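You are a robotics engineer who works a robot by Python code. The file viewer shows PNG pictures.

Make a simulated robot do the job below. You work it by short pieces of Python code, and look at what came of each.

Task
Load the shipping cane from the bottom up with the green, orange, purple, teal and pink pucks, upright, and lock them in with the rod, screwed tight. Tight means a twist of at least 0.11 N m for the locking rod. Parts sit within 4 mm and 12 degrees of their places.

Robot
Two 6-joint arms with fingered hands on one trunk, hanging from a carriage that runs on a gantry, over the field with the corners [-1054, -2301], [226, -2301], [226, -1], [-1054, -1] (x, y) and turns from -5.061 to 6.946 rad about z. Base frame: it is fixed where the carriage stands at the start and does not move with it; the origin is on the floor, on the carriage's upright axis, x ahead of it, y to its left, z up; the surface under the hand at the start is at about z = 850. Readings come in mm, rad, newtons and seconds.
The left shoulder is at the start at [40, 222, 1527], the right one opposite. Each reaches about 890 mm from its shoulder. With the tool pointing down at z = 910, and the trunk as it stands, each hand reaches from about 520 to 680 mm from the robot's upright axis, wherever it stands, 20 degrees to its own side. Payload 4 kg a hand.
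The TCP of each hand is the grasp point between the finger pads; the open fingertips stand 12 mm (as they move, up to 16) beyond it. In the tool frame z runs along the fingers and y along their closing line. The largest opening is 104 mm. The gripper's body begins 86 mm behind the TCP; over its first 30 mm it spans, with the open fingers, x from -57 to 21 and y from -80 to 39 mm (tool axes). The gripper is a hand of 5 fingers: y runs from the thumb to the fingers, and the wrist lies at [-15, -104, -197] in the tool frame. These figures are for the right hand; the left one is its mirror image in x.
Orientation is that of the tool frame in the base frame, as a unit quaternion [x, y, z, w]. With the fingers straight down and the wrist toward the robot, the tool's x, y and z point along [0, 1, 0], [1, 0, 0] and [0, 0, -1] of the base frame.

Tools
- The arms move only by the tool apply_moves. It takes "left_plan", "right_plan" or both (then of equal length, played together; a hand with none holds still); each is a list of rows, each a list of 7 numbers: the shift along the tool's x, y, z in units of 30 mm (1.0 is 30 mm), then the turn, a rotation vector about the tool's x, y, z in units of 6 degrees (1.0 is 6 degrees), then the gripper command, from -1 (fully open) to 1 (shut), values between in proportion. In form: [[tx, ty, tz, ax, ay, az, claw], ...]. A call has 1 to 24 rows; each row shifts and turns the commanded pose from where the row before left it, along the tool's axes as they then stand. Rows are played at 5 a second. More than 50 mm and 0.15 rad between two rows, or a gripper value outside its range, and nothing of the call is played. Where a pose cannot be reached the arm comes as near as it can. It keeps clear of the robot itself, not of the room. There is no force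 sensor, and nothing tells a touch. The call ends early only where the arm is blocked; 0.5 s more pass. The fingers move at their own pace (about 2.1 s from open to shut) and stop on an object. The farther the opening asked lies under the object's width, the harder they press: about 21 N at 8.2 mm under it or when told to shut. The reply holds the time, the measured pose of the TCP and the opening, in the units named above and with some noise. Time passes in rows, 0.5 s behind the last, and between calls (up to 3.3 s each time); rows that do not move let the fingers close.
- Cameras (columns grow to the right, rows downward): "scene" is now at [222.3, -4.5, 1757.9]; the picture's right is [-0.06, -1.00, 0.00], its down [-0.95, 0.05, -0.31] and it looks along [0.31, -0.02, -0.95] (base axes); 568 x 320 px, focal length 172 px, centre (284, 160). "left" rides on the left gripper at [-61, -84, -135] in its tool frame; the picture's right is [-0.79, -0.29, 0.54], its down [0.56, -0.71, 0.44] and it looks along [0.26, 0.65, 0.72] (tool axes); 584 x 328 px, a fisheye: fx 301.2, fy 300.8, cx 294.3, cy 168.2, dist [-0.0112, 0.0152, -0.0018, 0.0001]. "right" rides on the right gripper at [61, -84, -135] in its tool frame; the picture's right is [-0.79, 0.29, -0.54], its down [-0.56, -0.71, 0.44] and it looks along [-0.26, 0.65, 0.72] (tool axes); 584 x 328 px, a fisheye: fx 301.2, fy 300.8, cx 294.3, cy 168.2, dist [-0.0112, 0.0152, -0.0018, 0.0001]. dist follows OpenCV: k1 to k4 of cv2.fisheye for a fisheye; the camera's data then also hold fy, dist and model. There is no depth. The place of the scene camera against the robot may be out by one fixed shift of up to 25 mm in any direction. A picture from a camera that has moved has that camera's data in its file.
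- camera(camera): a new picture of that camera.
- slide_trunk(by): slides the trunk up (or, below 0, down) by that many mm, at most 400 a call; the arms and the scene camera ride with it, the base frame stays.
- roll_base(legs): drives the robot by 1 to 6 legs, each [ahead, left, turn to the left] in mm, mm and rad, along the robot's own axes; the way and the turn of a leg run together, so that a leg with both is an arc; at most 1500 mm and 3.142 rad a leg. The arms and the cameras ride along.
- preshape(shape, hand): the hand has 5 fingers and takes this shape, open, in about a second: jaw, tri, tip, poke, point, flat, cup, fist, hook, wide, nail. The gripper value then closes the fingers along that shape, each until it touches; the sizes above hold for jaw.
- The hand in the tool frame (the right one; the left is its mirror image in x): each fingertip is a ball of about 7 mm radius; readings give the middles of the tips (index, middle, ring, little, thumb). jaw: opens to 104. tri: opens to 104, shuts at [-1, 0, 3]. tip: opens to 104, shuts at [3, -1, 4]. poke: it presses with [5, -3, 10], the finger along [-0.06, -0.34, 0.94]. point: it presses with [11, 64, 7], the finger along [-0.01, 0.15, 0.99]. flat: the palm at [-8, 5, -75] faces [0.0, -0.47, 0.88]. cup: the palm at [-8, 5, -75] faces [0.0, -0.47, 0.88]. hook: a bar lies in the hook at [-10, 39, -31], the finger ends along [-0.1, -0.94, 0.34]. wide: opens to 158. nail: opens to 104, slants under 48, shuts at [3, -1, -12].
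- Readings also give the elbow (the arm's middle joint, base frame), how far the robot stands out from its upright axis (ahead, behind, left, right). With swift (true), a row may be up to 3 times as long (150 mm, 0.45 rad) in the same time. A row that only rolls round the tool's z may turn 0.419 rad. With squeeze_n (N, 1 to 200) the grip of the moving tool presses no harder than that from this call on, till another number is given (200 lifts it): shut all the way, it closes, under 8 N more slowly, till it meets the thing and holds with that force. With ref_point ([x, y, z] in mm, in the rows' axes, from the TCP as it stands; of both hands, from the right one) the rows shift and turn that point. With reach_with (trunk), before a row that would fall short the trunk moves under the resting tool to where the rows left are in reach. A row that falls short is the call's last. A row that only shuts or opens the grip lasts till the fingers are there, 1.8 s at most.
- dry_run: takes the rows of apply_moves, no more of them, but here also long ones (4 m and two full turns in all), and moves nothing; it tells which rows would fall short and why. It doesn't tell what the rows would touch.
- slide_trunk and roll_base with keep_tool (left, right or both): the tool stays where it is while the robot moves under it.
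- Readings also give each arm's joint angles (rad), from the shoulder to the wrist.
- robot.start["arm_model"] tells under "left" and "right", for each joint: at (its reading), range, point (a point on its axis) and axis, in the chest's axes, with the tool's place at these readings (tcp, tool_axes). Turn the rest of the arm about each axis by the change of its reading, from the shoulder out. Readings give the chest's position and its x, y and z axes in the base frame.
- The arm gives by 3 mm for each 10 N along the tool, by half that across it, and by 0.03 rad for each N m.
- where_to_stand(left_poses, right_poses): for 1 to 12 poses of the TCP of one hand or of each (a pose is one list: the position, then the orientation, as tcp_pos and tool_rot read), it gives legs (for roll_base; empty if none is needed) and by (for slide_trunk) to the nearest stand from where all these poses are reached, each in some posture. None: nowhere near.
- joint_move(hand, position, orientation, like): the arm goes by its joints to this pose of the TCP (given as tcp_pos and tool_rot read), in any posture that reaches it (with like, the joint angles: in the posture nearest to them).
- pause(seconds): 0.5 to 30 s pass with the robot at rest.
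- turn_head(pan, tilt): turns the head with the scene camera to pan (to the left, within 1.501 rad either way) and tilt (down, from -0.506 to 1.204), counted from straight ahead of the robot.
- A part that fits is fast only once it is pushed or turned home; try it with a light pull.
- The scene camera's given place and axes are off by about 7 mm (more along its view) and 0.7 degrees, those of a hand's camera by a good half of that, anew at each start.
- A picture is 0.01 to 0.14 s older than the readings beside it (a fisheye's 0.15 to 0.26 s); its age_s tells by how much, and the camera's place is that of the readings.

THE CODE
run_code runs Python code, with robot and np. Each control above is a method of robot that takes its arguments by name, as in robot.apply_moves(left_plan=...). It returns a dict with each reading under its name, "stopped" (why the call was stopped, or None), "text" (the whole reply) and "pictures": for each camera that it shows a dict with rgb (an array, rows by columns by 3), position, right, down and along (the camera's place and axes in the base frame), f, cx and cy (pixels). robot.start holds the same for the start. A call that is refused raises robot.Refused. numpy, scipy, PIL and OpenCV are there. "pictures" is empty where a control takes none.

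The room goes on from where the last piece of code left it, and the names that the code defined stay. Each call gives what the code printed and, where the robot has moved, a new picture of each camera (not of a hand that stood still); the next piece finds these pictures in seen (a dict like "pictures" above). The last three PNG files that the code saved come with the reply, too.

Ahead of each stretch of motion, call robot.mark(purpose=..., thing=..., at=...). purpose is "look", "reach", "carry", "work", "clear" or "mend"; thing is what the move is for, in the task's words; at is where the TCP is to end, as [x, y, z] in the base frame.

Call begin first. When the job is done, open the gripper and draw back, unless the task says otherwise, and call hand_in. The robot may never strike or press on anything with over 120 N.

Request:
begin()

```text
The code runs in /workdir/runs/start0.
time: 0.0
left_tcp_pos: [550.0, 292.8, 1249.5]
left_tool_rot: [0.707, 0.707, 0.0, 0.0]
left_finger_gap: 103.7
left_shape: jaw
left_fingertips: [[-10.5, 58.4, 3.0], [9.6, 59.6, 4.5], [31.0, 59.0, 0.8], [54.8, 55.0, -18.1], [0.0, -59.4, 2.1]]
left_joint angles: [0.452, 0.094, 0.0, 1.972, 0.094, -1.777, 0.038]
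left_elbow: [215.6, 255.9, 1228.2]
right_tcp_pos: [567.4, -272.2, 1234.9]
right_tool_rot: [0.707, 0.707, 0.0, 0.0]
right_finger_gap: 103.5
right_shape: jaw
right_fingertips: [[11.7, 58.5, 2.8], [-10.1, 59.5, 4.5], [-31.3, 58.2, 0.0], [-54.4, 55.4, -18.2], [0.4, -58.7, 2.2]]
right_joint angles: [0.473, 0.002, 0.0, 1.883, 0.002, -1.71, 0.0]
right_elbow: [222.4, -224.9, 1234.5]
trunk travel left (down, up): [-700.0, 100.0]
robot x, y, heading: [-2.5, -2.9, -0.002]
stands out: [644.0, 94.0, 357.0, 333.0]
chest position: [-0.2, -0.5, 1526.9]
chest axes: [[1.0, 0.0, 0.0], [0.0, 1.0, 0.0], [0.0, 0.0, 1.0]]
head pan, tilt: [-0.056, 1.251]
at 0 s; pictures: scene, right, left
```

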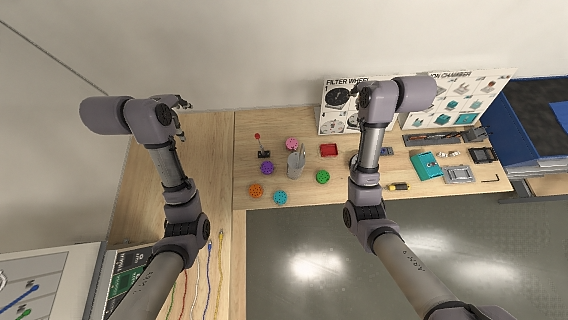

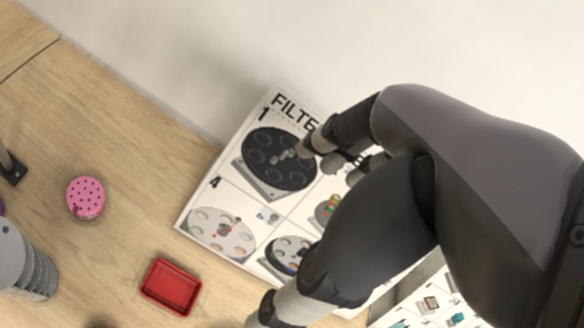

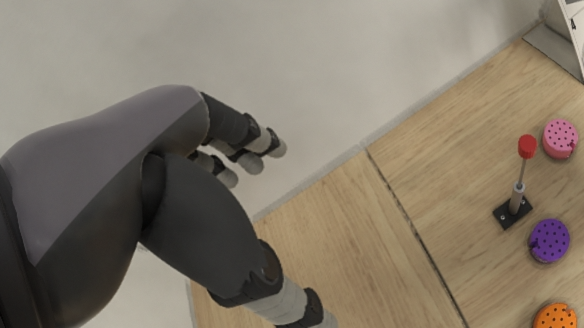

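```python
import cv2, json
from PIL import Image
st=robot.start
print(st.keys())
for k,v in st['pictures'].items():
    print(k,{a:(b if a!='rgb' else b.shape) for a,b in v.items()})
print(st['arm_model'])
def crop(p,x0,y0,x1,y1,s,name):
    im=p['rgb'][y0:y1,x0:x1]
    im=cv2.resize(im,None,fx=s,fy=s,interpolation=cv2.INTER_CUBIC)
    Image.fromarray(im).save(name)
crop(st['pictures']['scene'],230,110,370,220,8,'a.png')
crop(st['pictures']['right'],0,120,220,328,5,'b.png')
crop(st['pictures']['left'],440,100,584,328,5,'c.png')
```

```text
dict_keys(['stopped', 'text', 'time', 'left_tcp_pos', 'left_tool_rot', 'left_finger_gap', 'left_shape', 'left_fingertips', 'left_joint angles', 'left_elbow', 'right_tcp_pos', 'right_tool_rot', 'right_finger_gap', 'right_shape', 'right_fingertips', 'right_joint angles', 'right_elbow', 'trunk travel left (down, up)', 'robot x, y, heading', 'stands out', 'chest position', 'chest axes', 'head pan, tilt', 'pictures', 'arm_model'])
scene {'position': array([ 222.3,   -4.5, 1757.9]), 'right': array([-0.0563, -0.9984,  0.    ]), 'down': array([-0.9478,  0.0535, -0.3145]), 'along': array([ 0.314 , -0.0177, -0.9493]), 'f': 171.7, 'cx': 284.0, 'cy': 160.0, 'age_s': 0.035, 'rgb': (320, 568, 3)}
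right {'position': array([ 485. , -211. , 1369.6]), 'right': array([ 0.2896, -0.7878,  0.5436]), 'down': array([-0.7042, -0.56  , -0.4363]), 'along': array([ 0.6482, -0.2565, -0.717 ]), 'f': 301.2, 'cx': 294.3, 'cy': 168.2, 'fy': 300.8, 'dist': array([-0.0112,  0.0152, -0.0018,  0.0001]), 'model': 'fisheye', 'age_s': 0.217, 'rgb': (328, 584, 3)}
left {'position': array([ 466.6,  232.3, 1383.5]), 'right': array([-0.2882, -0.7894, -0.5419]), 'down': array([-0.707 ,  0.5572, -0.4357]), 'along': array([ 0.6459,  0.2575, -0.7187]), 'f': 301.2, 'cx': 294.3, 'cy': 168.2, 'fy': 300.8, 'dist': array([-0.0112,  0.0152, -0.0018,  0.0001]), 'model': 'fisheye', 'age_s': 0.162, 'rgb': (328, 584, 3)}
{'left': {'at': [0.45239, 0.0939, 0.0, 1.97187, 0.09407, -1.7764, 0.03822], 'range': [[-1.15192, 2.96706], [-0.40143, 2.56563], [0.0, 0.0], [0.03491, 2.51327], [-2.86234, 2.86234], [-2.00713, 2.00713], [-3.00197, 3.00197]], 'point': [[40.0, 152.4, 0.0], [40.0, 223.0, 0.0], [84.9, 232.7, -92.4], [217.0, 255.2, -294.9], [304.8, 254.2, -240.3], [444.9, 309.1, -81.0], [478.0, 309.1, -124.9]], 'axis': [[0.0, -1.0, 0.0], [0.8994, 0.0, 0.4371], [0.0, 0.0, 0.0], [0.041, -0.9956, -0.0843], [-0.6581, 0.0366, -0.7521], [-0.0299, -0.9993, -0.0225], [-0.6022, 0.0001, 0.7983]], 'slides': [False, False, False, False, False, False, False], 'tcp': [549.4, 294.0, -278.2], 'tool_axes': [[-0.0006, 1.0, -0.0006], [1.0, 0.0006, 0.0005], [0.0005, -0.0006, -1.0]]}, 'right': {'at': [0.47229, 0.00175, 0.0, 1.88391, 0.00175, -1.7099, -0.00017], 'range': [[-1.15192, 2.96706], [-0.40143, 2.56563], [0.0, 0.0], [0.03491, 2.51327], [-2.86234, 2.86234], [-2.00713, 2.00713], [-3.00197, 3.00197]], 'point': [[40.0, -152.3, 0.0], [40.0, -223.0, 0.0], [87.0, -223.2, -91.9], [223.5, -223.6, -292.7], [314.8, -223.6, -244.2], [463.4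, -286.0, -95.6], [496.5, -286.0, -139.5]], 'axis': [[0.0, -1.0, 0.0], [-0.8905, 0.0, -0.455], [0.0, 0.0, 0.0], [-0.0008, -1.0, 0.0015], [0.7071, 0.0005, 0.7071], [0.0005, -1.0, 0.0002], [0.6023, 0.0001, -0.7983]], 'slides': [False, False, False, False, False, False, False], 'tcp': [567.9, -271.0, -292.8], 'tool_axes': [[-0.0006, 1.0, -0.0003], [1.0, 0.0006, 0.0006], [0.0006, -0.0003, -1.0]]}}
at 0 s; pictures: a.png, b.png, c.png
```

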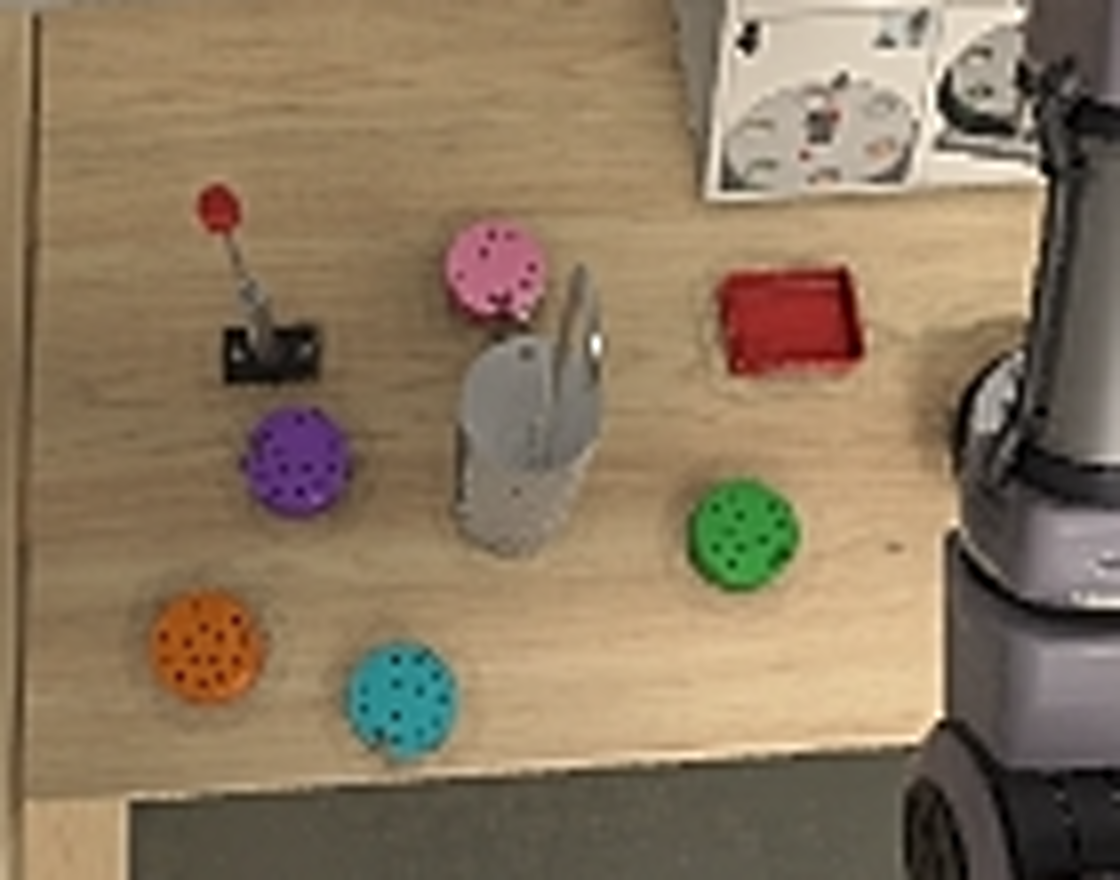

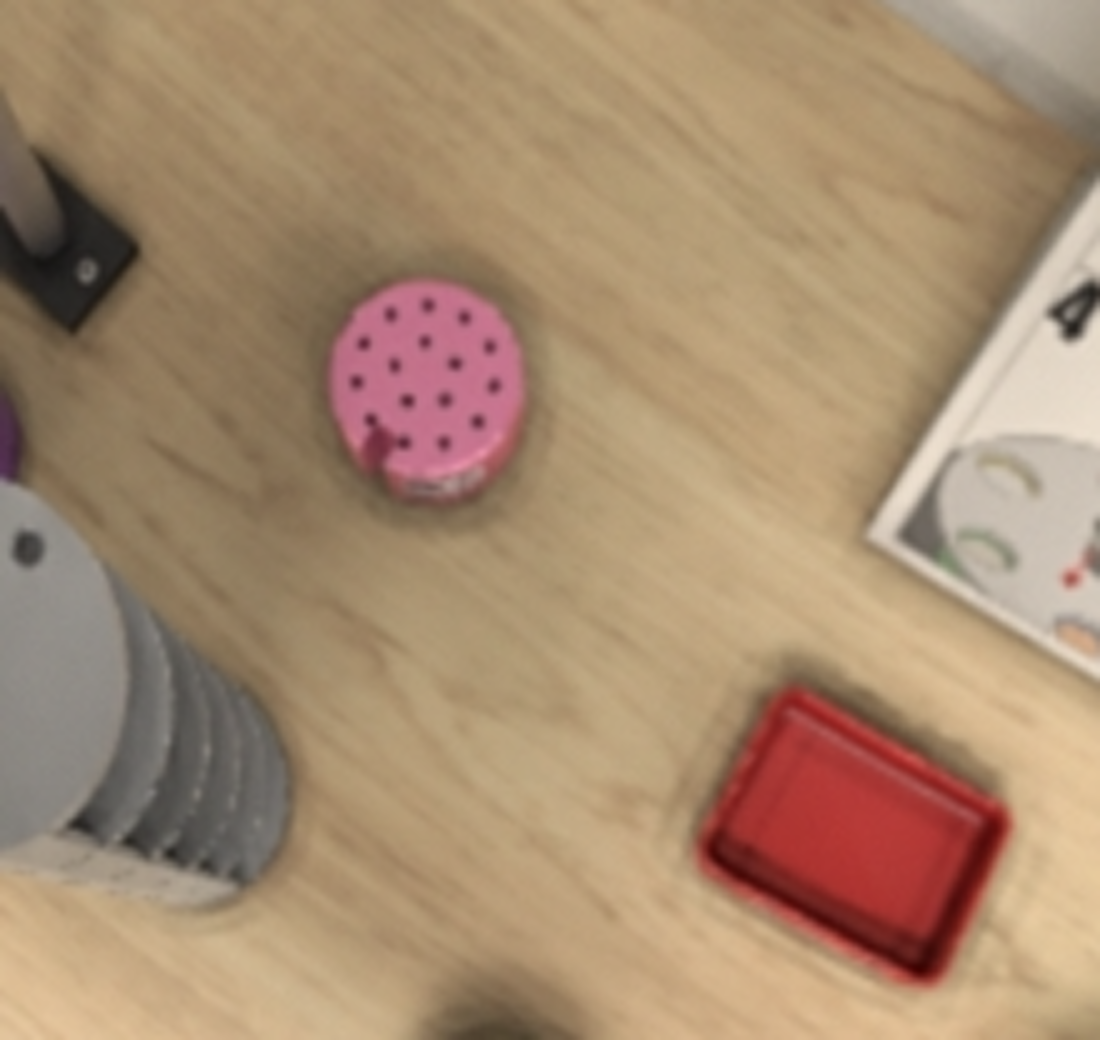

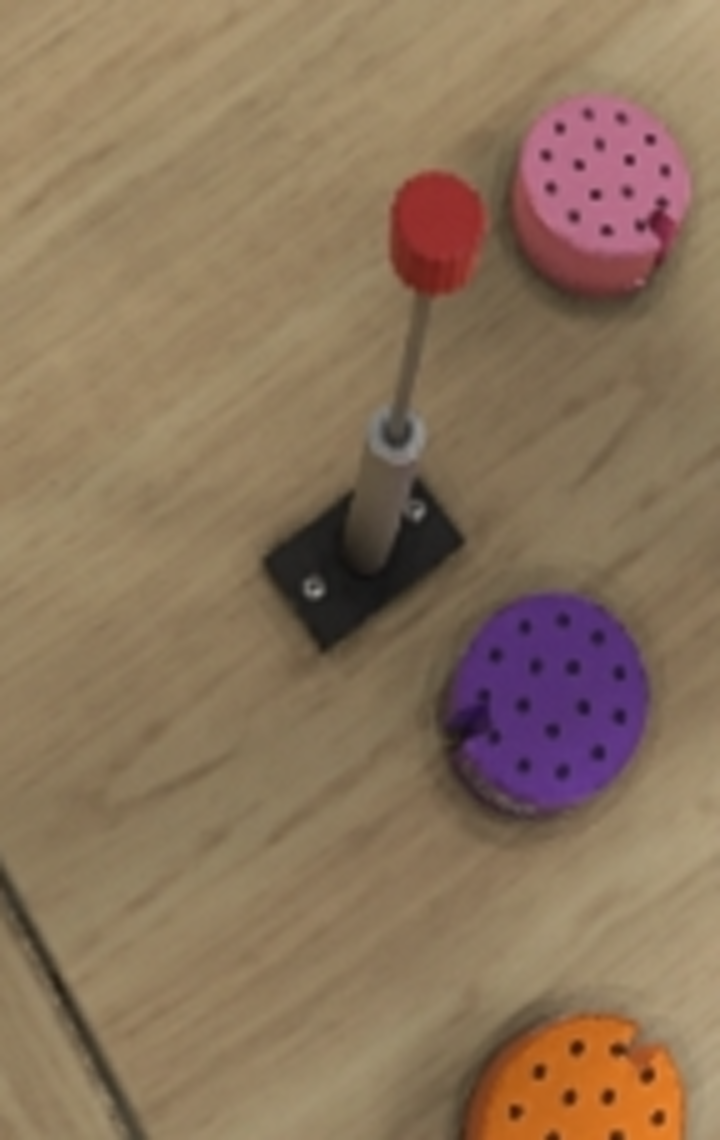

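```python
from scipy.spatial.transform import Rotation as Rot
from scipy.optimize import least_squares
np.set_printoptions(precision=3,suppress=True,linewidth=150)
def camR(p): return np.array([p['right'],p['down'],p['along']],float).T
def ray(p,u,v):
    if p.get('model')=='fisheye':
        x=(u-p['cx'])/p['f']; y=(v-p['cy'])/p['fy']; td=np.hypot(x,y); k=p['dist']; t=td
        for i in range(20):
            t=td/(1+k[0]*t**2+k[1]*t**4+k[2]*t**6+k[3]*t**8)
        d=np.array([np.sin(t)*x/max(td,1e-9),np.sin(t)*y/max(td,1e-9),np.cos(t)])
    else:
        d=np.array([(u-p['cx'])/p['f'],(v-p['cy'])/p['f'],1.0])
    d=camR(p)@d
    return d/np.linalg.norm(d)
def proj(p,X):
    X=np.atleast_2d(np.asarray(X,float))
    c=(X-p['position'])@np.linalg.inv(camR(p)).T
    if p.get('model')=='fisheye':
        r=np.hypot(c[:,0],c[:,1]); t=np.arctan2(r,c[:,2]); k=p['dist']
        td=t*(1+k[0]*t**2+k[1]*t**4+k[2]*t**6+k[3]*t**8)
        r=np.maximum(r,1e-9)
        return np.c_[p['cx']+p['f']*td*c[:,0]/r,p['cy']+p['fy']*td*c[:,1]/r]
    return np.c_[p['cx']+p['f']*c[:,0]/c[:,2],p['cy']+p['f']*c[:,1]/c[:,2]]
def onz(p,u,v,z):
    d=ray(p,u,v); return p['position']+d*(z-p['position'][2])/d[2]
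def tri(obs):
    A=np.zeros((3,3));b=np.zeros(3)
    for p,u,v in obs:
        d=ray(p,u,v);M=np.eye(3)-np.outer(d,d);A+=M;b+=M@p['position']
    X=np.linalg.solve(A,b)
    return X,[proj(p,X)[0]-[u,v] for p,u,v in obs]
S0,R0,L0=[st['pictures'][k] for k in ('scene','right','left')]
def sc(x,y): return (230+x/8-.5,110+y/8-.5)
def rc(x,y): return (x/5-.5,120+y/5-.5)
def lc(x,y): return (440+x/5-.5,100+y/5-.5)
print('pink',tri([(R0,*rc(426,375)),(L0,*lc(604,172))]))
print('pink3',tri([(R0,*rc(426,375)),(L0,*lc(604,172)),(S0,*sc(496,268))]))
print('purple',tri([(L0,*lc(553,696)),(S0,*sc(298,461))]))
print('knob',tri([(L0,*lc(439,215)),(S0,*sc(217,203))]))
print('hole',tri([(R0,*rc(28,548)),(S0,*sc(527,353))]))
print('screw',tri([(R0,*rc(87,270)),(L0,*lc(415,510))]))
for n,xy in dict(pink=(496,268),purple=(298,461),orange=(207,646),teal=(402,699),green=(743,532)).items():
    print(n,onz(S0,*sc(*xy),880))
print('cane base',onz(S0,*sc(515,500),850), 'rodbase',onz(S0,*sc(270,355),855))
print('edge',onz(S0,*sc(135,800),850),onz(S0,*sc(900,745),850))
print('wall',onz(S0,260,110,850),onz(S0,300,106,850))
print('board',onz(S0,*sc(705,197),850),onz(S0,321,80,1050))
# average several scene pictures
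def avg(cam,n=8):
    ps=[robot.camera(camera=cam)['pictures'][cam] for i in range(n)]
    p=dict(ps[-1]); p['rgbf']=np.mean([q['rgb'].astype(float) for q in ps],0); p['rgb']=p['rgbf'].round().astype(np.uint8)
    for k in ('position','right','down','along'):
        p[k]=np.mean([q[k] for q in ps],0)
    p['sd']=np.std([q['position'] for q in ps],0)
    return p
Sa=avg('scene',8);print(Sa['position'],Sa['sd'])
crop(Sa,240,120,345,215,10,'a.png')
Image.fromarray(cv2.resize(Sa['rgb'],None,fx=3,fy=3,interpolation=cv2.INTER_CUBIC)).save('b.png')
```

```text
pink (array([619.042, -72.268, 881.89 ]), [array([ 0.58 , -0.967]), array([0.637, 0.806])])
pink3 (array([616.861, -70.983, 878.884]), [array([-0.663,  0.256]), array([0.721, 2.907]), array([ 0.404, -1.085])])
purple (array([487.625,  69.992, 871.342]), [array([0.27 , 4.902]), array([ 0.647, -1.301])])
knob (array([ 568.565,   93.543, 1090.673]), [array([1.769, 4.291]), array([ 0.151, -1.105])])
hole (array([ 486.094,  -69.274, 1044.408]), [array([-0.007,  1.02 ]), array([-0.137, -0.186])])
screw (array([575.805,  62.124, 855.288]), [array([ 0.561, -0.858]), array([0.594, 0.823])])
pink [609.906 -68.187 880.   ]
purple [478.026  72.881 880.   ]
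orange [358.963 133.71  880.   ]
teal [318.858  11.475 880.   ]
green [ 413.466 -216.086  880.   ]
cane base [450.865 -71.224 850.   ] rodbase [563.615  92.759 855.   ]
edge [268.65  184.511 850.   ] [ 275.047 -306.442  850.   ]
wall [855.155 107.994 850.   ] [ 870.179 -140.689  850.   ]
board [ 671.07  -227.256  850.   ] [ 877.916 -231.813 1050.   ]
[ 222.3   -4.5 1757.9] [0. 0. 0.]
at 0 s; pictures: a.png, b.png
```

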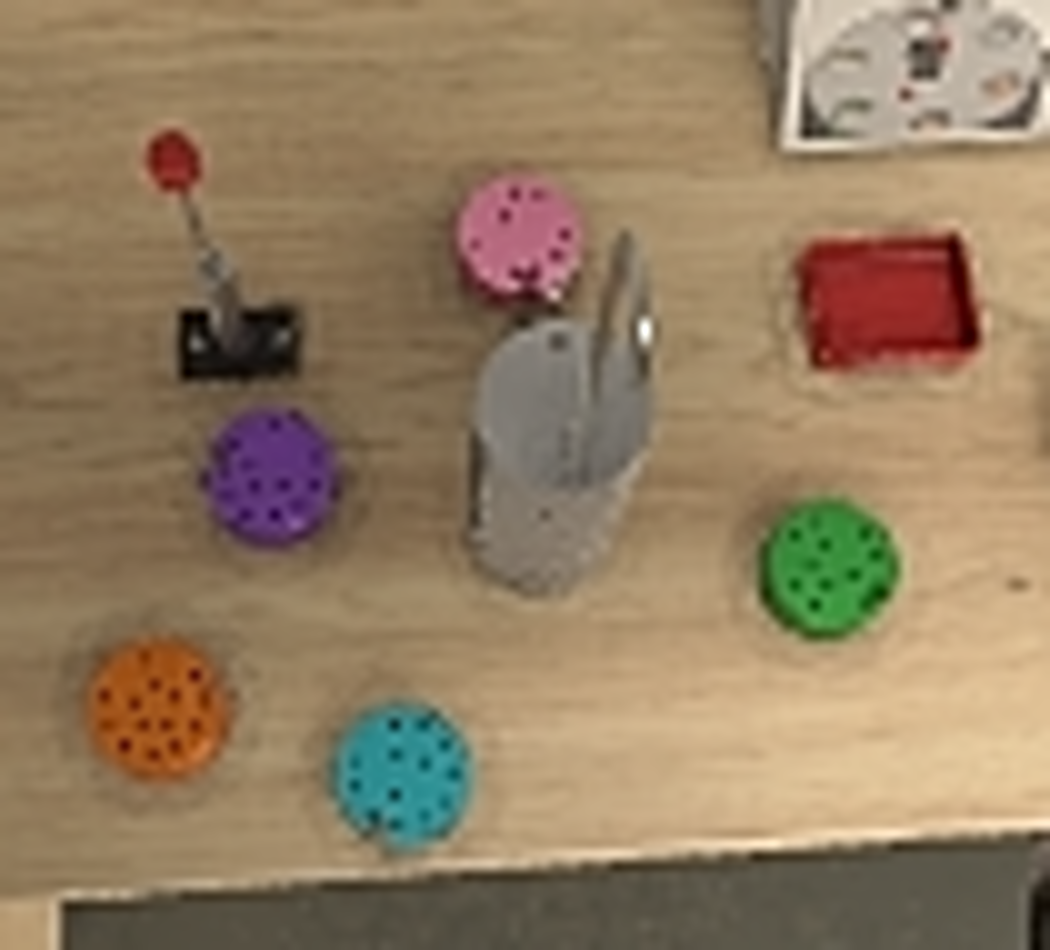

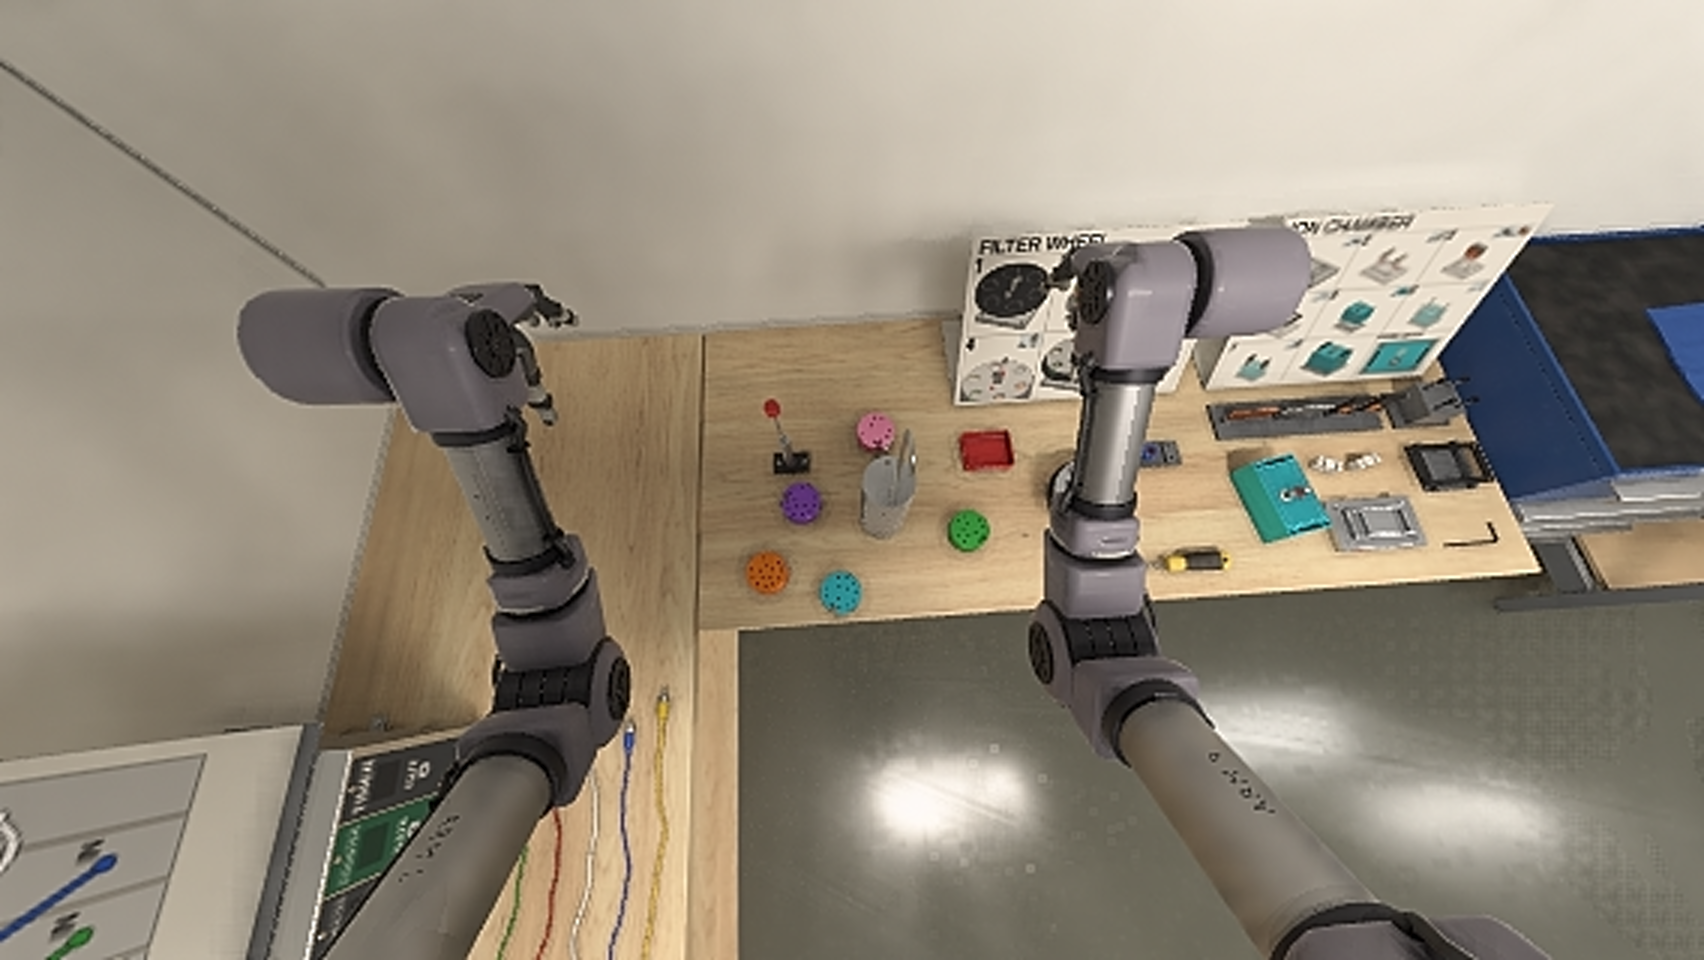

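```python
Ra=avg('right',8); La=avg('left',8)
print(Ra['position'],Ra['sd'],La['position'],La['sd'])
crop(Ra,0,200,110,328,9,'a.png')
crop(La,480,110,584,328,5,'b.png')
AM=st['arm_model']
def fk_all(hand,q,chest=np.array([0,0,1527.]),yaw=0.):
    m=AM[hand]; R=np.eye(3); t=np.zeros(3); pts=[];axs=[];Ts=[]
    for i in range(7):
        p=np.array(m['point'][i]);a=np.array(m['axis'][i])
        pts.append(R@p+t);axs.append(R@a)
        if np.linalg.norm(a)>0.5:
            Ri=Rot.from_rotvec(a/np.linalg.norm(a)*(q[i]-m['at'][i])).as_matrix()
            t=t+R@(p-Ri@p); R=R@Ri
        Ts.append((R.copy(),t.copy()))
    C=Rot.from_euler('z',yaw).as_matrix()
    P=C@(R@np.array(m['tcp'])+t)+chest
    Rt=C@R@np.array(m['tool_axes']).T
    return P,Rt,np.array(pts)@C.T+chest,np.array(axs)@C.T
IDX=[0,1,3,4,5,6]
def ik(hand,P,R,q0,chest=np.array([0,0,1527.]),yaw=0.):
    rg=np.array(AM[hand]['range'])[IDX]
    def f(x):
        q=np.zeros(7);q[IDX]=x
        p,r,_,_=fk_all(hand,q,chest,yaw)
        return np.r_[(p-P)/200,Rot.from_matrix(r@R.T).as_rotvec()]
    x0=np.clip(np.array(q0)[IDX],rg[:,0]+1e-3,rg[:,1]-1e-3)
    s=least_squares(f,x0,bounds=(rg[:,0],rg[:,1]),max_nfev=60)
    q=np.zeros(7);q[IDX]=s.x
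    return q,np.linalg.norm(s.fun)*200
for h in ('left','right'):
    print(fk_all(h,st[h+'_joint angles']))
```

```text
[ 485.  -211.  1369.6] [0. 0. 0.] [ 466.6  232.3 1383.5] [0. 0. 0.]
(array([ 549.164,  294.071, 1248.589]), array([[-0.001,  1.   , -0.   ],
       [ 1.   ,  0.001, -0.   ],
       [-0.   , -0.   , -1.   ]]), array([[  40.   ,  152.4  , 1527.   ],
       [  40.   ,  223.   , 1527.   ],
       [  84.864,  232.71 , 1434.583],
       [ 216.884,  255.234, 1232.034],
       [ 304.698,  254.232, 1286.611],
       [ 444.834,  309.121, 1445.883],
       [ 477.897,  309.132, 1401.954]]), array([[ 0.   , -1.   ,  0.   ],
       [ 0.9  ,  0.   ,  0.437],
       [ 0.   ,  0.   ,  0.   ],
       [ 0.041, -0.996, -0.084],
       [-0.658,  0.037, -0.752],
       [-0.03 , -0.999, -0.023],
       [-0.602, -0.   ,  0.799]]))
(array([ 568.093, -271.066, 1234.255]), array([[-0.001,  1.   ,  0.   ],
       [ 1.   ,  0.001, -0.   ],
       [-0.   ,  0.   , -1.   ]]), array([[  40.   , -152.3  , 1527.   ],
       [  40.   , -223.   , 1527.   ],
       [  87.065, -223.226, 1435.133],
       [ 223.708, -223.686, 1234.431],
       [ 315.017, -223.686, 1282.912],
       [ 463.651, -286.07 , 1431.485],
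       [ 496.738, -286.07 , 1387.575]]), array([[ 0.   , -1.   ,  0.   ],
       [-0.89 ,  0.   , -0.456],
       [ 0.   ,  0.   ,  0.   ],
       [-0.001, -1.   ,  0.002],
       [ 0.707,  0.001,  0.707],
       [ 0.001, -1.   ,  0.   ],
       [ 0.602,  0.   , -0.798]]))
at 0 s; pictures: a.png, b.png
```

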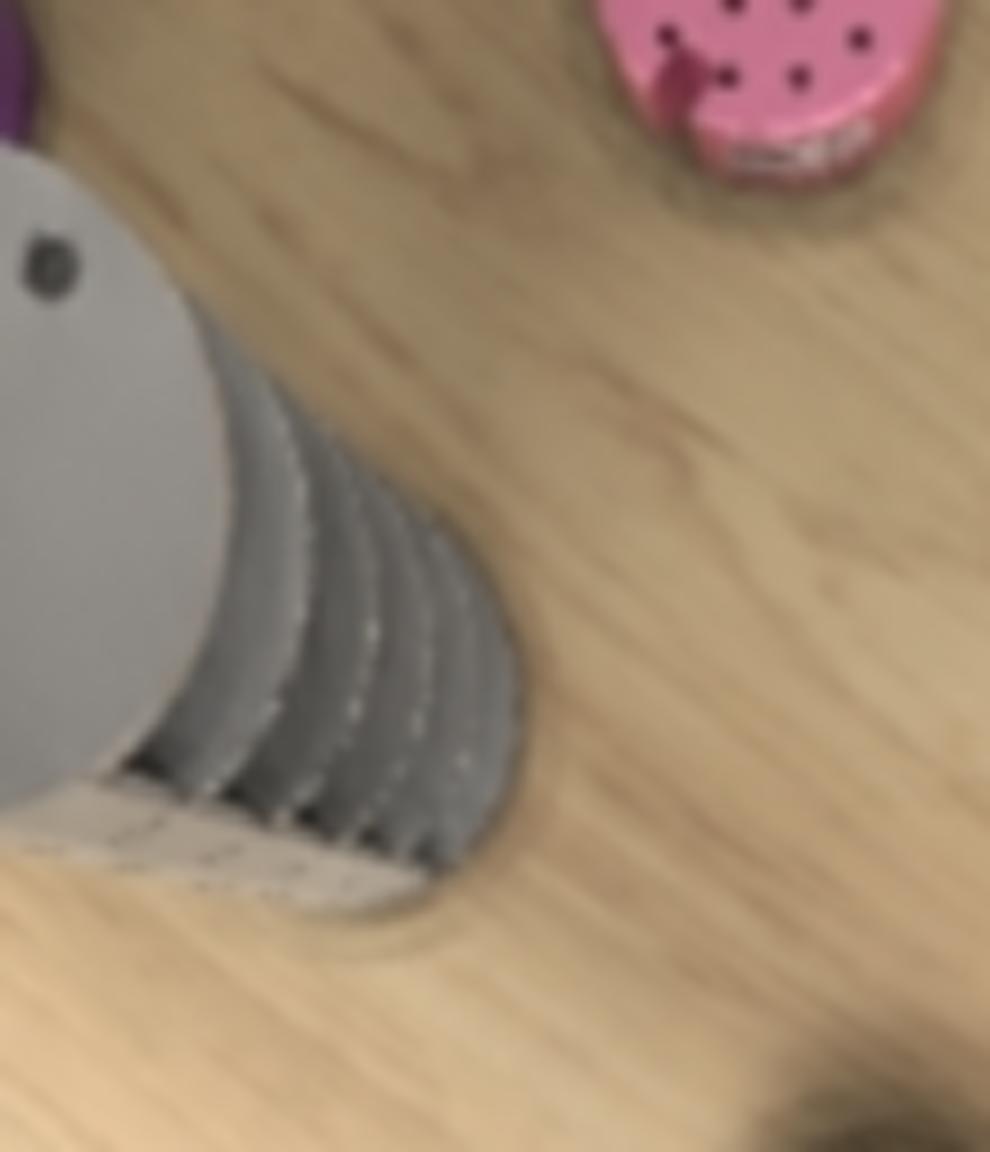

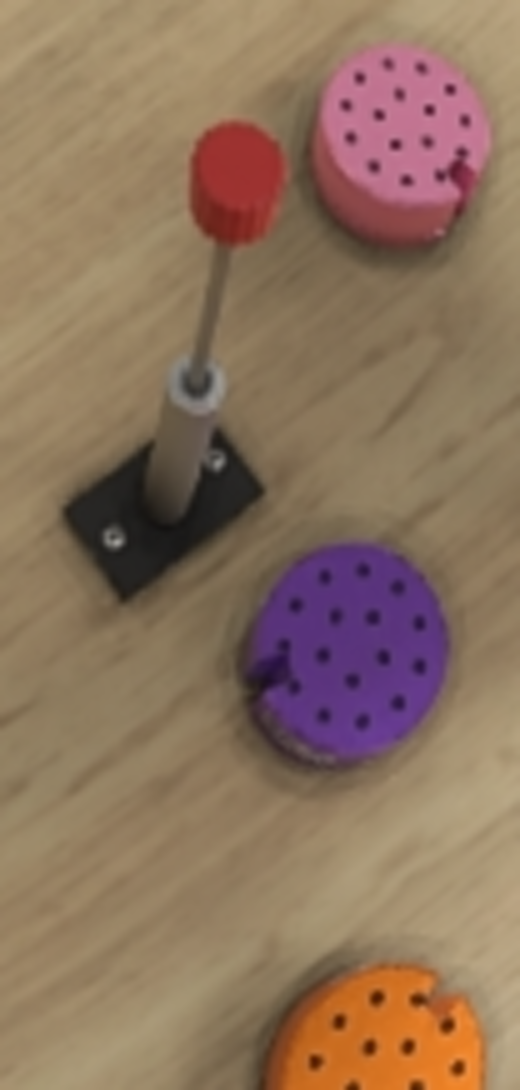

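```python
def c9(x,y): return (x/9-.5,200+y/9-.5)
def fitcirc(P):
    P=np.array(P)[:,:2];A=np.c_[2*P,np.ones(len(P))];b=(P**2).sum(1);s=np.linalg.lstsq(A,b,rcond=None)[0]
    return s[:2],np.sqrt(s[2]+s[0]**2+s[1]**2)
top=[(10,145),(90,183),(160,255),(205,340),(230,450),(228,560),(200,660),(150,735),(90,780),(10,812)]
for z in (1035,1044,1055):
    print(z,fitcirc([onz(Ra,*c9(*p),z) for p in top]),onz(Ra,*c9(52,267),z),onz(Ra,*c9(115,770),z))
bot=[(470,560),(505,620),(522,700),(510,780),(470,850),(420,895),(350,915),(280,905)]
for z in (850,856):
    print(z,fitcirc([onz(Ra,*c9(*p),z) for p in bot]),onz(Ra,*c9(440,878),z))
# shelves
sh=[[(262,385),(295,450),(308,540),(297,640),(275,710),(210,785)],[(350,480),(372,560),(372,635),(355,710),(290,815)],[(428,590),(428,660),(420,725),(400,775),(365,838)],[(472,680),(465,762),(415,850)]]
pk=[(428,305),(465,317),(490,346),(494,385),(478,422),(444,443),(404,442),(371,420),(356,382),(364,343),(391,314)]
P=[onz(R0,*rc(*p),882) for p in pk];print('pink holes',fitcirc(P))
c=fitcirc(P)[0]; n=(P[6]+P[7])/2; print(np.degrees(np.arctan2(n[1]-c[1],n[0]-c[0])))
rim=[(428,279),(490,302),(522,360),(331,375),(352,312),(345,428)]
print(fitcirc([onz(R0,*rc(*p),882) for p in rim]))
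def toolR(hand,phi,a):
    # phi: heading (deg) of the notch as seen from the puck's middle; a: pitch of the fingers below level; index up
    d=-np.array([np.cos(np.radians(phi)),np.sin(np.radians(phi)),0]);up=np.array([0,0,1.]);a=np.radians(a)
    z=d*np.cos(a)-up*np.sin(a); x=d*np.sin(a)+up*np.cos(a)
    if hand=='left': x=-x
    return np.c_[x,np.cross(z,x),z]
for hand in ('right','left'):
  for ch,yaw in (([0,0,1527],0),([150,0,1450],0),([220,0,1400],0),([220,-200,1400],0.3),([220,0,1400],-0.4)):
    for a in (30,45,60):
        out=[]
        for P in ([460,-75,872],[560,-60,872],[460,-75,1020],[560,-60,1020]):
            q,e=ik(hand,np.array(P,float),toolR(hand,10,a),[0.3,0.3,0,1.0,0.8 if hand=='right' else 0.8,-1,0],np.array(ch,float),yaw)
            out.append(round(e,1))
        print(hand,ch,yaw,a,out,q)
```

```text
1035 (array([458.704, -67.65 ]), np.float64(39.47520601707895)) [ 487.052  -64.702 1035.   ] [ 445.748 -105.603 1035.   ]
1044 (array([459.411, -71.506]), np.float64(38.41341027842894)) [ 486.997  -68.637 1044.   ] [ 446.804 -108.438 1044.   ]
1055 (array([460.275, -76.218]), np.float64(37.11565993119194)) [ 486.929  -73.446 1055.   ] [ 448.094 -111.903 1055.   ]
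850 (array([460.186, -72.773]), np.float64(38.6188912512996)) [ 446.201 -108.298  850.   ]
856 (array([460.472, -74.369]), np.float64(38.172945624842185)) [ 446.649 -109.484  856.   ]
pink holes (array([617.236, -72.177]), np.float64(24.296816596677097))
-176.8157965597186
(array([617.626, -72.255]), np.float64(33.59530374098451))
right [0, 0, 1527] 0 30 [np.float64(119.8), np.float64(172.1), np.float64(59.1), np.float64(117.9)] [ 0.986 -0.165  0.     0.298  0.613 -1.742 -1.151]
right [0, 0, 1527] 0 45 [np.float64(85.7), np.float64(138.5), np.float64(25.7), np.float64(84.4)] [ 0.995 -0.18   0.     0.288  0.562 -1.66  -1.305]
right [0, 0, 1527] 0 60 [np.float64(51.7), np.float64(105.1), np.float64(0.0), np.float64(50.1)] [ 0.998 -0.187  0.     0.282  0.537 -1.574 -1.446]
right [150, 0, 1450] 0 30 [np.float64(12.1), np.float64(61.9), np.float64(118.7), np.float64(4.6)] [ 1.033 -0.21   0.     0.107  0.67  -2.007 -1.122]
right [150, 0, 1450] 0 45 [np.float64(0.0), np.float64(28.0), np.float64(104.6), np.float64(25.5)] [ 1.088 -0.222  0.     0.035  0.619 -1.896 -1.287]
right [150, 0, 1450] 0 60 [np.float64(0.0), np.float64(0.0), np.float64(87.4), np.float64(60.4)] [ 0.809 -0.241  0.     0.623  0.563 -2.007 -1.244]
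right [220, 0, 1400] 0 30 [np.float64(41.5), np.float64(4.1), np.float64(112.6), np.float64(124.5)] [ 0.173  0.059  0.     1.728  1.474 -2.007 -0.309]
right [220, 0, 1400] 0 45 [np.float64(64.8), np.float64(20.1), np.float64(101.1), np.float64(113.4)] [ 0.137  0.054  0.     1.868  1.366 -2.007 -0.515]
right [220, 0, 1400] 0 60 [np.float64(40.4), np.float64(20.2), np.float64(88.1), np.float64(99.2)] [ 0.091  0.026  0.     2.001  1.234 -2.007 -0.727]
right [220, -200, 1400] 0.3 30 [np.float64(0.0), np.float64(5.5), np.float64(87.5), np.float64(60.5)] [ 0.463 -0.28   0.     1.198  1.004 -2.007 -0.422]
right [220, -200, 1400] 0.3 45 [np.float64(15.3), np.float64(0.0), np.float64(91.2), np.float64(62.2)] [ 0.341 -0.352  0.     1.483  0.788 -2.007 -0.57 ]
right [220, -200, 1400] 0.3 60 [np.float64(39.0), np.float64(2.6), np.float64(93.6), np.float64(59.7)] [ 0.251 -0.401  0.     1.683  0.627 -2.007 -0.766]
right [220, 0, 1400] -0.4 30 [np.float64(37.7), np.float64(73.9), np.float64(210.2), np.float64(74.0)] [ 1.058 -0.401  0.     0.035  0.729 -2.007 -1.101]
right [220, 0, 1400] -0.4 45 [np.float64(54.3), np.float64(58.9), np.float64(197.9), np.float64(82.4)] [ 1.085 -0.401  0.     0.035  0.711 -1.998 -1.287]
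right [220, 0, 1400] -0.4 60 [np.float64(72.5), np.float64(55.9), np.float64(179.9), np.float64(99.2)] [ 1.103 -0.401  0.     0.035  0.702 -1.933 -1.466]
left [0, 0, 1527] 0 30 [np.float64(109.6), np.float64(157.2), np.float64(46.0), np.float64(98.5)] [ 0.935 -0.24   0.     0.322  0.815 -1.475 -0.842]
left [0, 0, 1527] 0 45 [np.float64(78.9), np.float64(127.4), np.float64(16.2), np.float64(69.0)] [ 0.955 -0.274  0.     0.305  0.708 -1.398 -0.982]
left [0, 0, 1527] 0 60 [np.float64(48.0), np.float64(97.3), np.float64(0.0), np.float64(38.2)] [ 0.966 -0.306  0.     0.289  0.614 -1.308 -1.103]
left [150, 0, 1450] 0 30 [np.float64(5.4), np.float64(48.3), np.float64(36.2), np.float64(0.0)] [ 0.674 -0.312  0.     0.796  0.847 -1.96  -0.603]
left [150, 0, 1450] 0 45 [np.float64(0.0), np.float64(17.1), np.float64(48.1), np.float64(0.0)] [ 0.514 -0.39   0.     1.162  0.629 -1.996 -0.677]
left [150, 0, 1450] 0 60 [np.float64(25.2), np.float64(0.0), np.float64(66.5), np.float64(24.0)] [ 0.425 -0.401  0.     1.347  0.551 -1.965 -0.82 ]
left [220, 0, 1400] 0 30 [np.float64(8.3), np.float64(0.0), np.float64(85.6), np.float64(56.6)] [ 0.332 -0.348  0.     1.376  0.955 -2.007 -0.366]
left [220, 0, 1400] 0 45 [np.float64(34.6), np.float64(0.0), np.float64(94.5), np.float64(60.7)] [ 0.254 -0.401  0.     1.568  0.772 -2.007 -0.542]
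left [220, 0, 1400] 0 60 [np.float64(58.5), np.float64(23.8), np.float64(104.5), np.float64(69.3)] [ 0.183 -0.401  0.     1.739  0.712 -2.007 -0.712]
left [220, -200, 1400] 0.3 30 [np.float64(32.5), np.float64(17.1), np.float64(113.9), np.float64(114.6)] [ 0.342 -0.09   0.     1.427  1.259 -2.007 -0.416]
left [220, -200, 1400] 0.3 45 [np.float64(47.8), np.float64(0.0), np.float64(105.6), np.float64(106.6)] [ 0.269 -0.1    0.     1.634  1.156 -2.007 -0.591]
left [220, -200, 1400] 0.3 60 [np.float64(28.0), np.float64(0.0), np.float64(95.3), np.float64(95.1)] [ 0.199 -0.144  0.     1.809  0.999 -2.007 -0.802]
left [220, 0, 1400] -0.4 30 [np.float64(0.0), np.float64(0.0), np.float64(7.3), np.float64(0.0)] [ 0.117  0.075  0.     1.872  1.356 -1.954 -0.029]
left [220, 0, 1400] -0.4 45 [np.float64(0.0), np.float64(0.0), np.float64(23.0), np.float64(1.1)] [ 0.078 -0.014  0.     2.046  1.098 -2.007 -0.15 ]
left [220, 0, 1400] -0.4 60 [np.float64(0.0), np.float64(0.0), np.float64(35.1), np.float64(12.0)] [ 0.01  -0.125  0.     2.191  0.823 -2.007 -0.361]
at 0 s; pictures: none, as the robot has not moved
```

```python
def rodr(a,t):
    K=np.array([[0,-a[2],a[1]],[a[2],0,-a[0]],[-a[1],a[0],0]]);return np.eye(3)+np.sin(t)*K+(1-np.cos(t))*K@K
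KM={}
for h in ('left','right'):
    m=AM[h];ax=np.array(m['axis'])[IDX];ax/=np.linalg.norm(ax,axis=1)[:,None]
    U,_,Vt=np.linalg.svd(np.array(m['tool_axes']).T)
    KM[h]=(np.array(m['point'])[IDX],ax,np.array(m['at'])[IDX],np.array(m['tcp']),U@Vt,np.array(m['range'])[IDX])
def fk6(h,q):
    pt,ax,at,tcp,Rt,rg=KM[h];R=np.eye(3);t=np.zeros(3);P=np.zeros((6,3));A=np.zeros((6,3))
    for i in range(6):
        P[i]=R@pt[i]+t;A[i]=R@ax[i];Ri=rodr(ax[i],q[i]-at[i]);t=t+R@(pt[i]-Ri@pt[i]);R=R@Ri
    return R@tcp+t,R@Rt,P,A
def rv(R):
    w=np.array([R[2,1]-R[1,2],R[0,2]-R[2,0],R[1,0]-R[0,1]])/2;s=np.linalg.norm(w);c=(np.trace(R)-1)/2
    return w*(np.arctan2(s,c)/s) if s>1e-9 else w
def ik6(h,P,R,q,stand,it=30):
    C=rodr([0,0,1],stand[3]);P=C.T@(np.array(P,float)-stand[:3]);R=C.T@R;q=np.array(q,float)
    for k in range(it):
        p,r,Pt,A=fk6(h,q);e=np.r_[(P-p)/250,rv(R@r.T)]
        if np.linalg.norm(e)<2e-4:break
        J=np.r_[np.cross(A,p-Pt).T/250,A.T]
        dq=np.linalg.solve(J.T@J+1e-3*np.eye(6),J.T@e);n=np.abs(dq).max()
        q=q+dq*min(1,0.5/n)
    rg=KM[h][5];mar=np.minimum(q-rg[:,0],rg[:,1]-q)
    mar[2]-=0.15
    return q,np.linalg.norm(e)*250,mar.min()
def best(h,P,R,stand,seeds=None):
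    out=(None,-9)
    for s in seeds or ([0.4,0.1,1.2,0.6,-1.4,0],[0.4,0.1,1.2,-0.6,-1.0,1.5],[0.2,0.1,1.2,0,-0.7,-1.5]):
        q,e,m=ik6(h,P,R,s,np.array(stand,float))
        if e<1 and m>out[1]: out=(q,m)
    return out
def lc5(x,y): return (480+x/5-.5,110+y/5-.5)
pp=[(362,570),(397,588),(419,623),(419,666),(397,703),(362,721),(324,715),(294,687),(284,645),(296,605),(325,577)]
P=[onz(La,*lc5(*p),882) for p in pp];c,r=fitcirc(P);n=(P[7]+P[8])/2;print('purple',c,r,np.degrees(np.arctan2(n[1]-c[1],n[0]-c[0])))
pp=[(315,1062),(339,1021),(377,998),(418,1000),(447,1025),(458,1069)]
P=[onz(La,*lc5(*p),882) for p in pp];c,r=fitcirc(P);n=(P[3]+P[4])/2;print('orange',c,r,np.degrees(np.arctan2(n[1]-c[1],n[0]-c[0])))
def s10(x,y): return (240+x/10-.5,120+y/10-.5)
for nm,cc,nn in (('green',(830,565),(875,597)),('teal',(403,776),(372,822))):
    c=onz(Sa,*s10(*cc),882);n=onz(Sa,*s10(*nn),882);print(nm,c,np.degrees(np.arctan2(n[1]-c[1],n[0]-c[0])))
import time;t0=time.time()
a=40
PK=dict(green=(422,-219,-128),orange=(367,131,-80),purple=(487,70,103),teal=(327,8,146),pink=(617,-72,-177))
tasks={'Rg':('right',[*PK['green'][:2],866],toolR('right',PK['green'][2],a)),'Ro':('right',[*PK['orange'][:2],866],toolR('right',PK['orange'][2],a)),
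'Ri1':('right',[460,-72,872],toolR('right',6,a)),'Ri2o':('right',[545,-63,912],toolR('right',6,a)),
'Lp':('left',[*PK['purple'][:2],866],toolR('left',PK['purple'][2],a)),'Lt':('left',[*PK['teal'][:2],866],toolR('left',PK['teal'][2],a)),
'Li3':('left',[460,-72,950],toolR('left',6,a)),'Li4o':('left',[545,-63,985],toolR('left',6,a)),'Li5':('left',[460,-72,1022],toolR('left',6,a))}
res=[]
for x in (50,130,220):
  for y in (-5,-120,-240):
    for z in (1450,1527,1600):
      for yaw in (-0.4,0,0.4,0.8):
        ms=[best(h,P,R,[x,y,z,yaw])[1] for h,P,R in tasks.values()]
        res.append(((x,y,z,yaw),np.array(ms)))
print(time.time()-t0,list(tasks))
for name,sl in (('all',slice(0,9)),('R',slice(0,4)),('L',slice(4,9))):
    print(name)
    for s,m in sorted(res,key=lambda r:-r[1][sl].min())[:6]: print(s,m)
```

```text
purple [493.907  68.866] 24.182563398540072 69.75134433770998
orange [375.671 130.803] 24.328846264271323 -71.22496594822259
green [ 412.994 -216.254  882.   ] -130.68002260733297
teal [317.516  11.242 882.   ] 142.64198842095658
30.11366081237793 ['Rg', 'Ro', 'Ri1', 'Ri2o', 'Lp', 'Lt', 'Li3', 'Li4o', 'Li5']
all
(220, -5, 1450, 0) [ 0.304 -0.246 -0.08  -0.082  0.242 -0.239 -0.134 -0.083 -0.263]
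(220, -120, 1450, 0.4) [ 0.022 -0.369  0.112  0.051  0.377  0.172 -0.194 -0.126 -0.401]
(220, -120, 1450, 0) [ 0.147 -0.434 -0.033  0.001  0.487 -0.032 -0.209 -0.22  -0.395]
(220, -5, 1450, 0.4) [ 0.089 -0.163  0.09   0.011  0.05   0.    -0.356 -0.286 -0.5  ]
(220, -240, 1450, 0.4) [-0.266 -0.428  0.048  0.124  0.685  0.264 -0.329 -0.233 -0.556]
(50, -5, 1450, -0.4) [ 0.173 -0.321 -9.    -9.     0.494 -0.188  0.16   0.152  0.045]
R
(130, -5, 1527, 0.8) [ 0.255  0.239  0.47   0.352 -0.057 -0.055 -9.    -9.    -9.   ]
(220, -5, 1527, 0.8) [ 0.218  0.2    0.571  0.488 -0.009  0.095 -9.    -9.    -9.   ]
(50, -5, 1450, 0.8) [ 0.107  0.18   0.378  0.219 -0.199 -0.383 -9.    -9.    -9.   ]
(220, -120, 1527, 0.8) [ 0.103  0.064  0.534  0.445  0.172  0.22  -9.    -9.    -0.35 ]
(220, -5, 1600, 0.8) [ 0.3    0.057  0.6    0.486 -9.     0.218 -9.    -9.    -9.   ]
(130, -5, 1450, 0.8) [ 0.03   0.033  0.519  0.404 -0.198 -0.275 -9.    -9.    -9.   ]
L
(220, -240, 1527, -0.4) [-0.017 -9.    -9.    -9.     0.456  0.226  0.363  0.262  0.446]
(130, -120, 1600, -0.4) [ 0.24  -9.    -9.    -9.     0.406  0.15   0.369  0.232  0.239]
(130, -240, 1527, -0.4) [-0.092 -9.    -9.    -9.     0.624  0.283  0.246  0.129  0.276]
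(220, -120, 1600, -0.4) [ 0.303 -9.    -9.    -9.     0.51   0.106  0.378  0.292  0.272]
(130, -120, 1527, -0.4) [ 0.085 -0.258 -9.    -9.     0.614  0.085  0.238  0.167  0.172]
(130, -240, 1450, -0.4) [-0.313 -0.469 -9.    -9.     0.348  0.068  0.281  0.13   0.389]
at 0 s; pictures: none, as the robot has not moved
```

```python
robot.mark(purpose='reach',thing='green puck',at=[422,-219,866])
r=robot.preshape(shape='tip',hand='right');print(r['text'])
r=robot.preshape(shape='tip',hand='left');print(r['left_fingertips'])
Sa=avg('scene',4)
crop(Sa,140,70,230,170,10,'a.png')
```

```text
time: 0.9
left_tcp_pos: [550.0, 292.9, 1249.5]
left_tool_rot: [0.707, 0.707, 0.0, 0.0]
left_finger_gap: 103.7
left_shape: jaw
left_fingertips: [[-10.5, 58.4, 3.0], [9.6, 59.6, 4.5], [31.0, 59.0, 0.8], [54.8, 55.0, -18.1], [0.0, -59.4, 2.1]]
left_joint angles: [0.452, 0.094, 0.0, 1.972, 0.094, -1.777, 0.038]
left_elbow: [215.6, 255.9, 1228.2]
right_tcp_pos: [567.4, -272.3, 1235.0]
right_tool_rot: [0.707, 0.707, 0.0, 0.0]
right_finger_gap: 99.3
right_shape: tip
right_fingertips: [[11.3, 56.9, 2.9], [-9.6, -4.2, -42.6], [-26.2, -7.2, -49.9], [-42.9, -11.1, -54.7], [0.4, -58.7, 2.2]]
right_joint angles: [0.473, 0.002, 0.0, 1.885, 0.002, -1.71, 0.0]
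right_elbow: [222.4, -224.9, 1234.5]
trunk travel left (down, up): [-700.0, 100.0]
robot x, y, heading: [-2.5, -2.9, -0.002]
stands out: [634.0, 94.0, 357.0, 333.0]
chest position: [-0.2, -0.5, 1526.9]
chest axes: [[1.0, 0.0, 0.0], [0.0, 1.0, 0.0], [0.0, 0.0, 1.0]]
head pan, tilt: [-0.056, 1.251]
[[-10.9, 57.5, 3.0], [10.0, -3.9, -41.9], [26.0, -6.8, -50.0], [42.1, -10.7, -55.1], [0.0, -59.4, 2.1]]
at 2 s; pictures: scene, left, a.png
```

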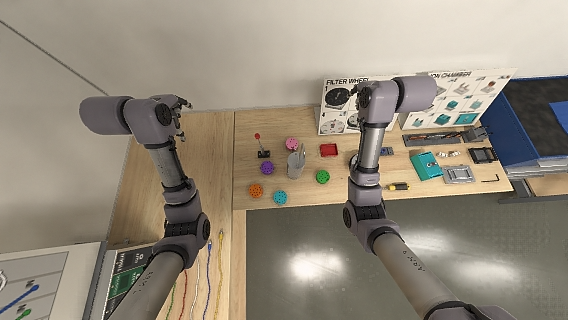

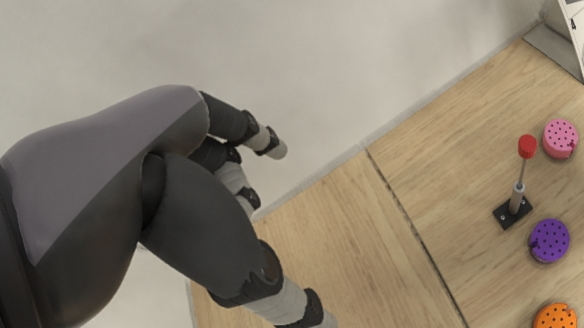

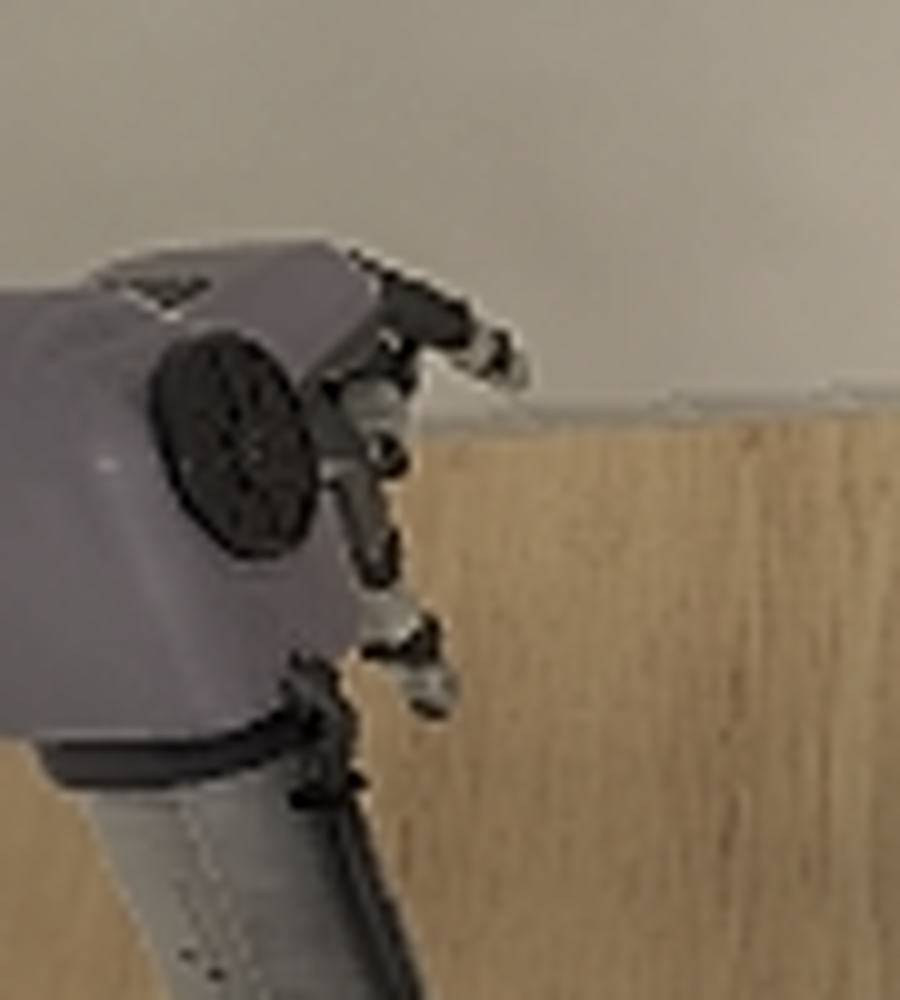

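```python
Ra=avg('right',6);La=avg('left',6)
def pose(r,h): return np.array(r[h+'_tcp_pos']),Rot.from_quat(r[h+'_tool_rot']).as_matrix()
def overlay(p,box,s,name,pts=(),lines=(),gamma=1.0):
    x0,y0,x1,y1=box
    im=p.get('rgbf',p['rgb']).astype(np.float32)[y0:y1,x0:x1]
    im=cv2.resize(im,None,fx=s,fy=s,interpolation=cv2.INTER_CUBIC).clip(0,255)
    im=np.ascontiguousarray((255*(im/255)**gamma).astype(np.uint8))
    f=lambda X:((proj(p,X)-[x0,y0]+.5)*s-.5)
    for X,col in lines:
        cv2.polylines(im,[(f(X)*16).round().astype(np.int32)],False,col,1,cv2.LINE_AA,4)
    for X,col in pts:
        for u in f(X): cv2.circle(im,(int(round(u[0])),int(round(u[1]))),2,col,-1)
    Image.fromarray(im).save(name);return im
Pl,Rl=pose(r,'left')
T=lambda X:np.array(X,float)@Rl.T+Pl
def grid(x):
    L=[]
    for y in range(-80,81,20): L.append((T([[x,y,z] for z in range(-80,21,5)]),(255,0,0) if y==0 else (0,160,255)))
    for z in range(-80,21,20): L.append((T([[x,y,z] for y in range(-80,81,5)]),(255,0,0) if z==0 else (0,160,255)))
    return L
tips=[(T(r['left_fingertips']),(255,255,0))]
overlay(La,(150,70,400,328),4,'a.png',tips,grid(10),0.7)
overlay(La,(150,70,400,328),4,'b.png',tips,grid(-11),0.7)
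overlay(Ra,(200,70,450,328),4,'c.png',gamma=0.7);
```

```text
at 2 s; pictures: a.png, b.png, c.png
```

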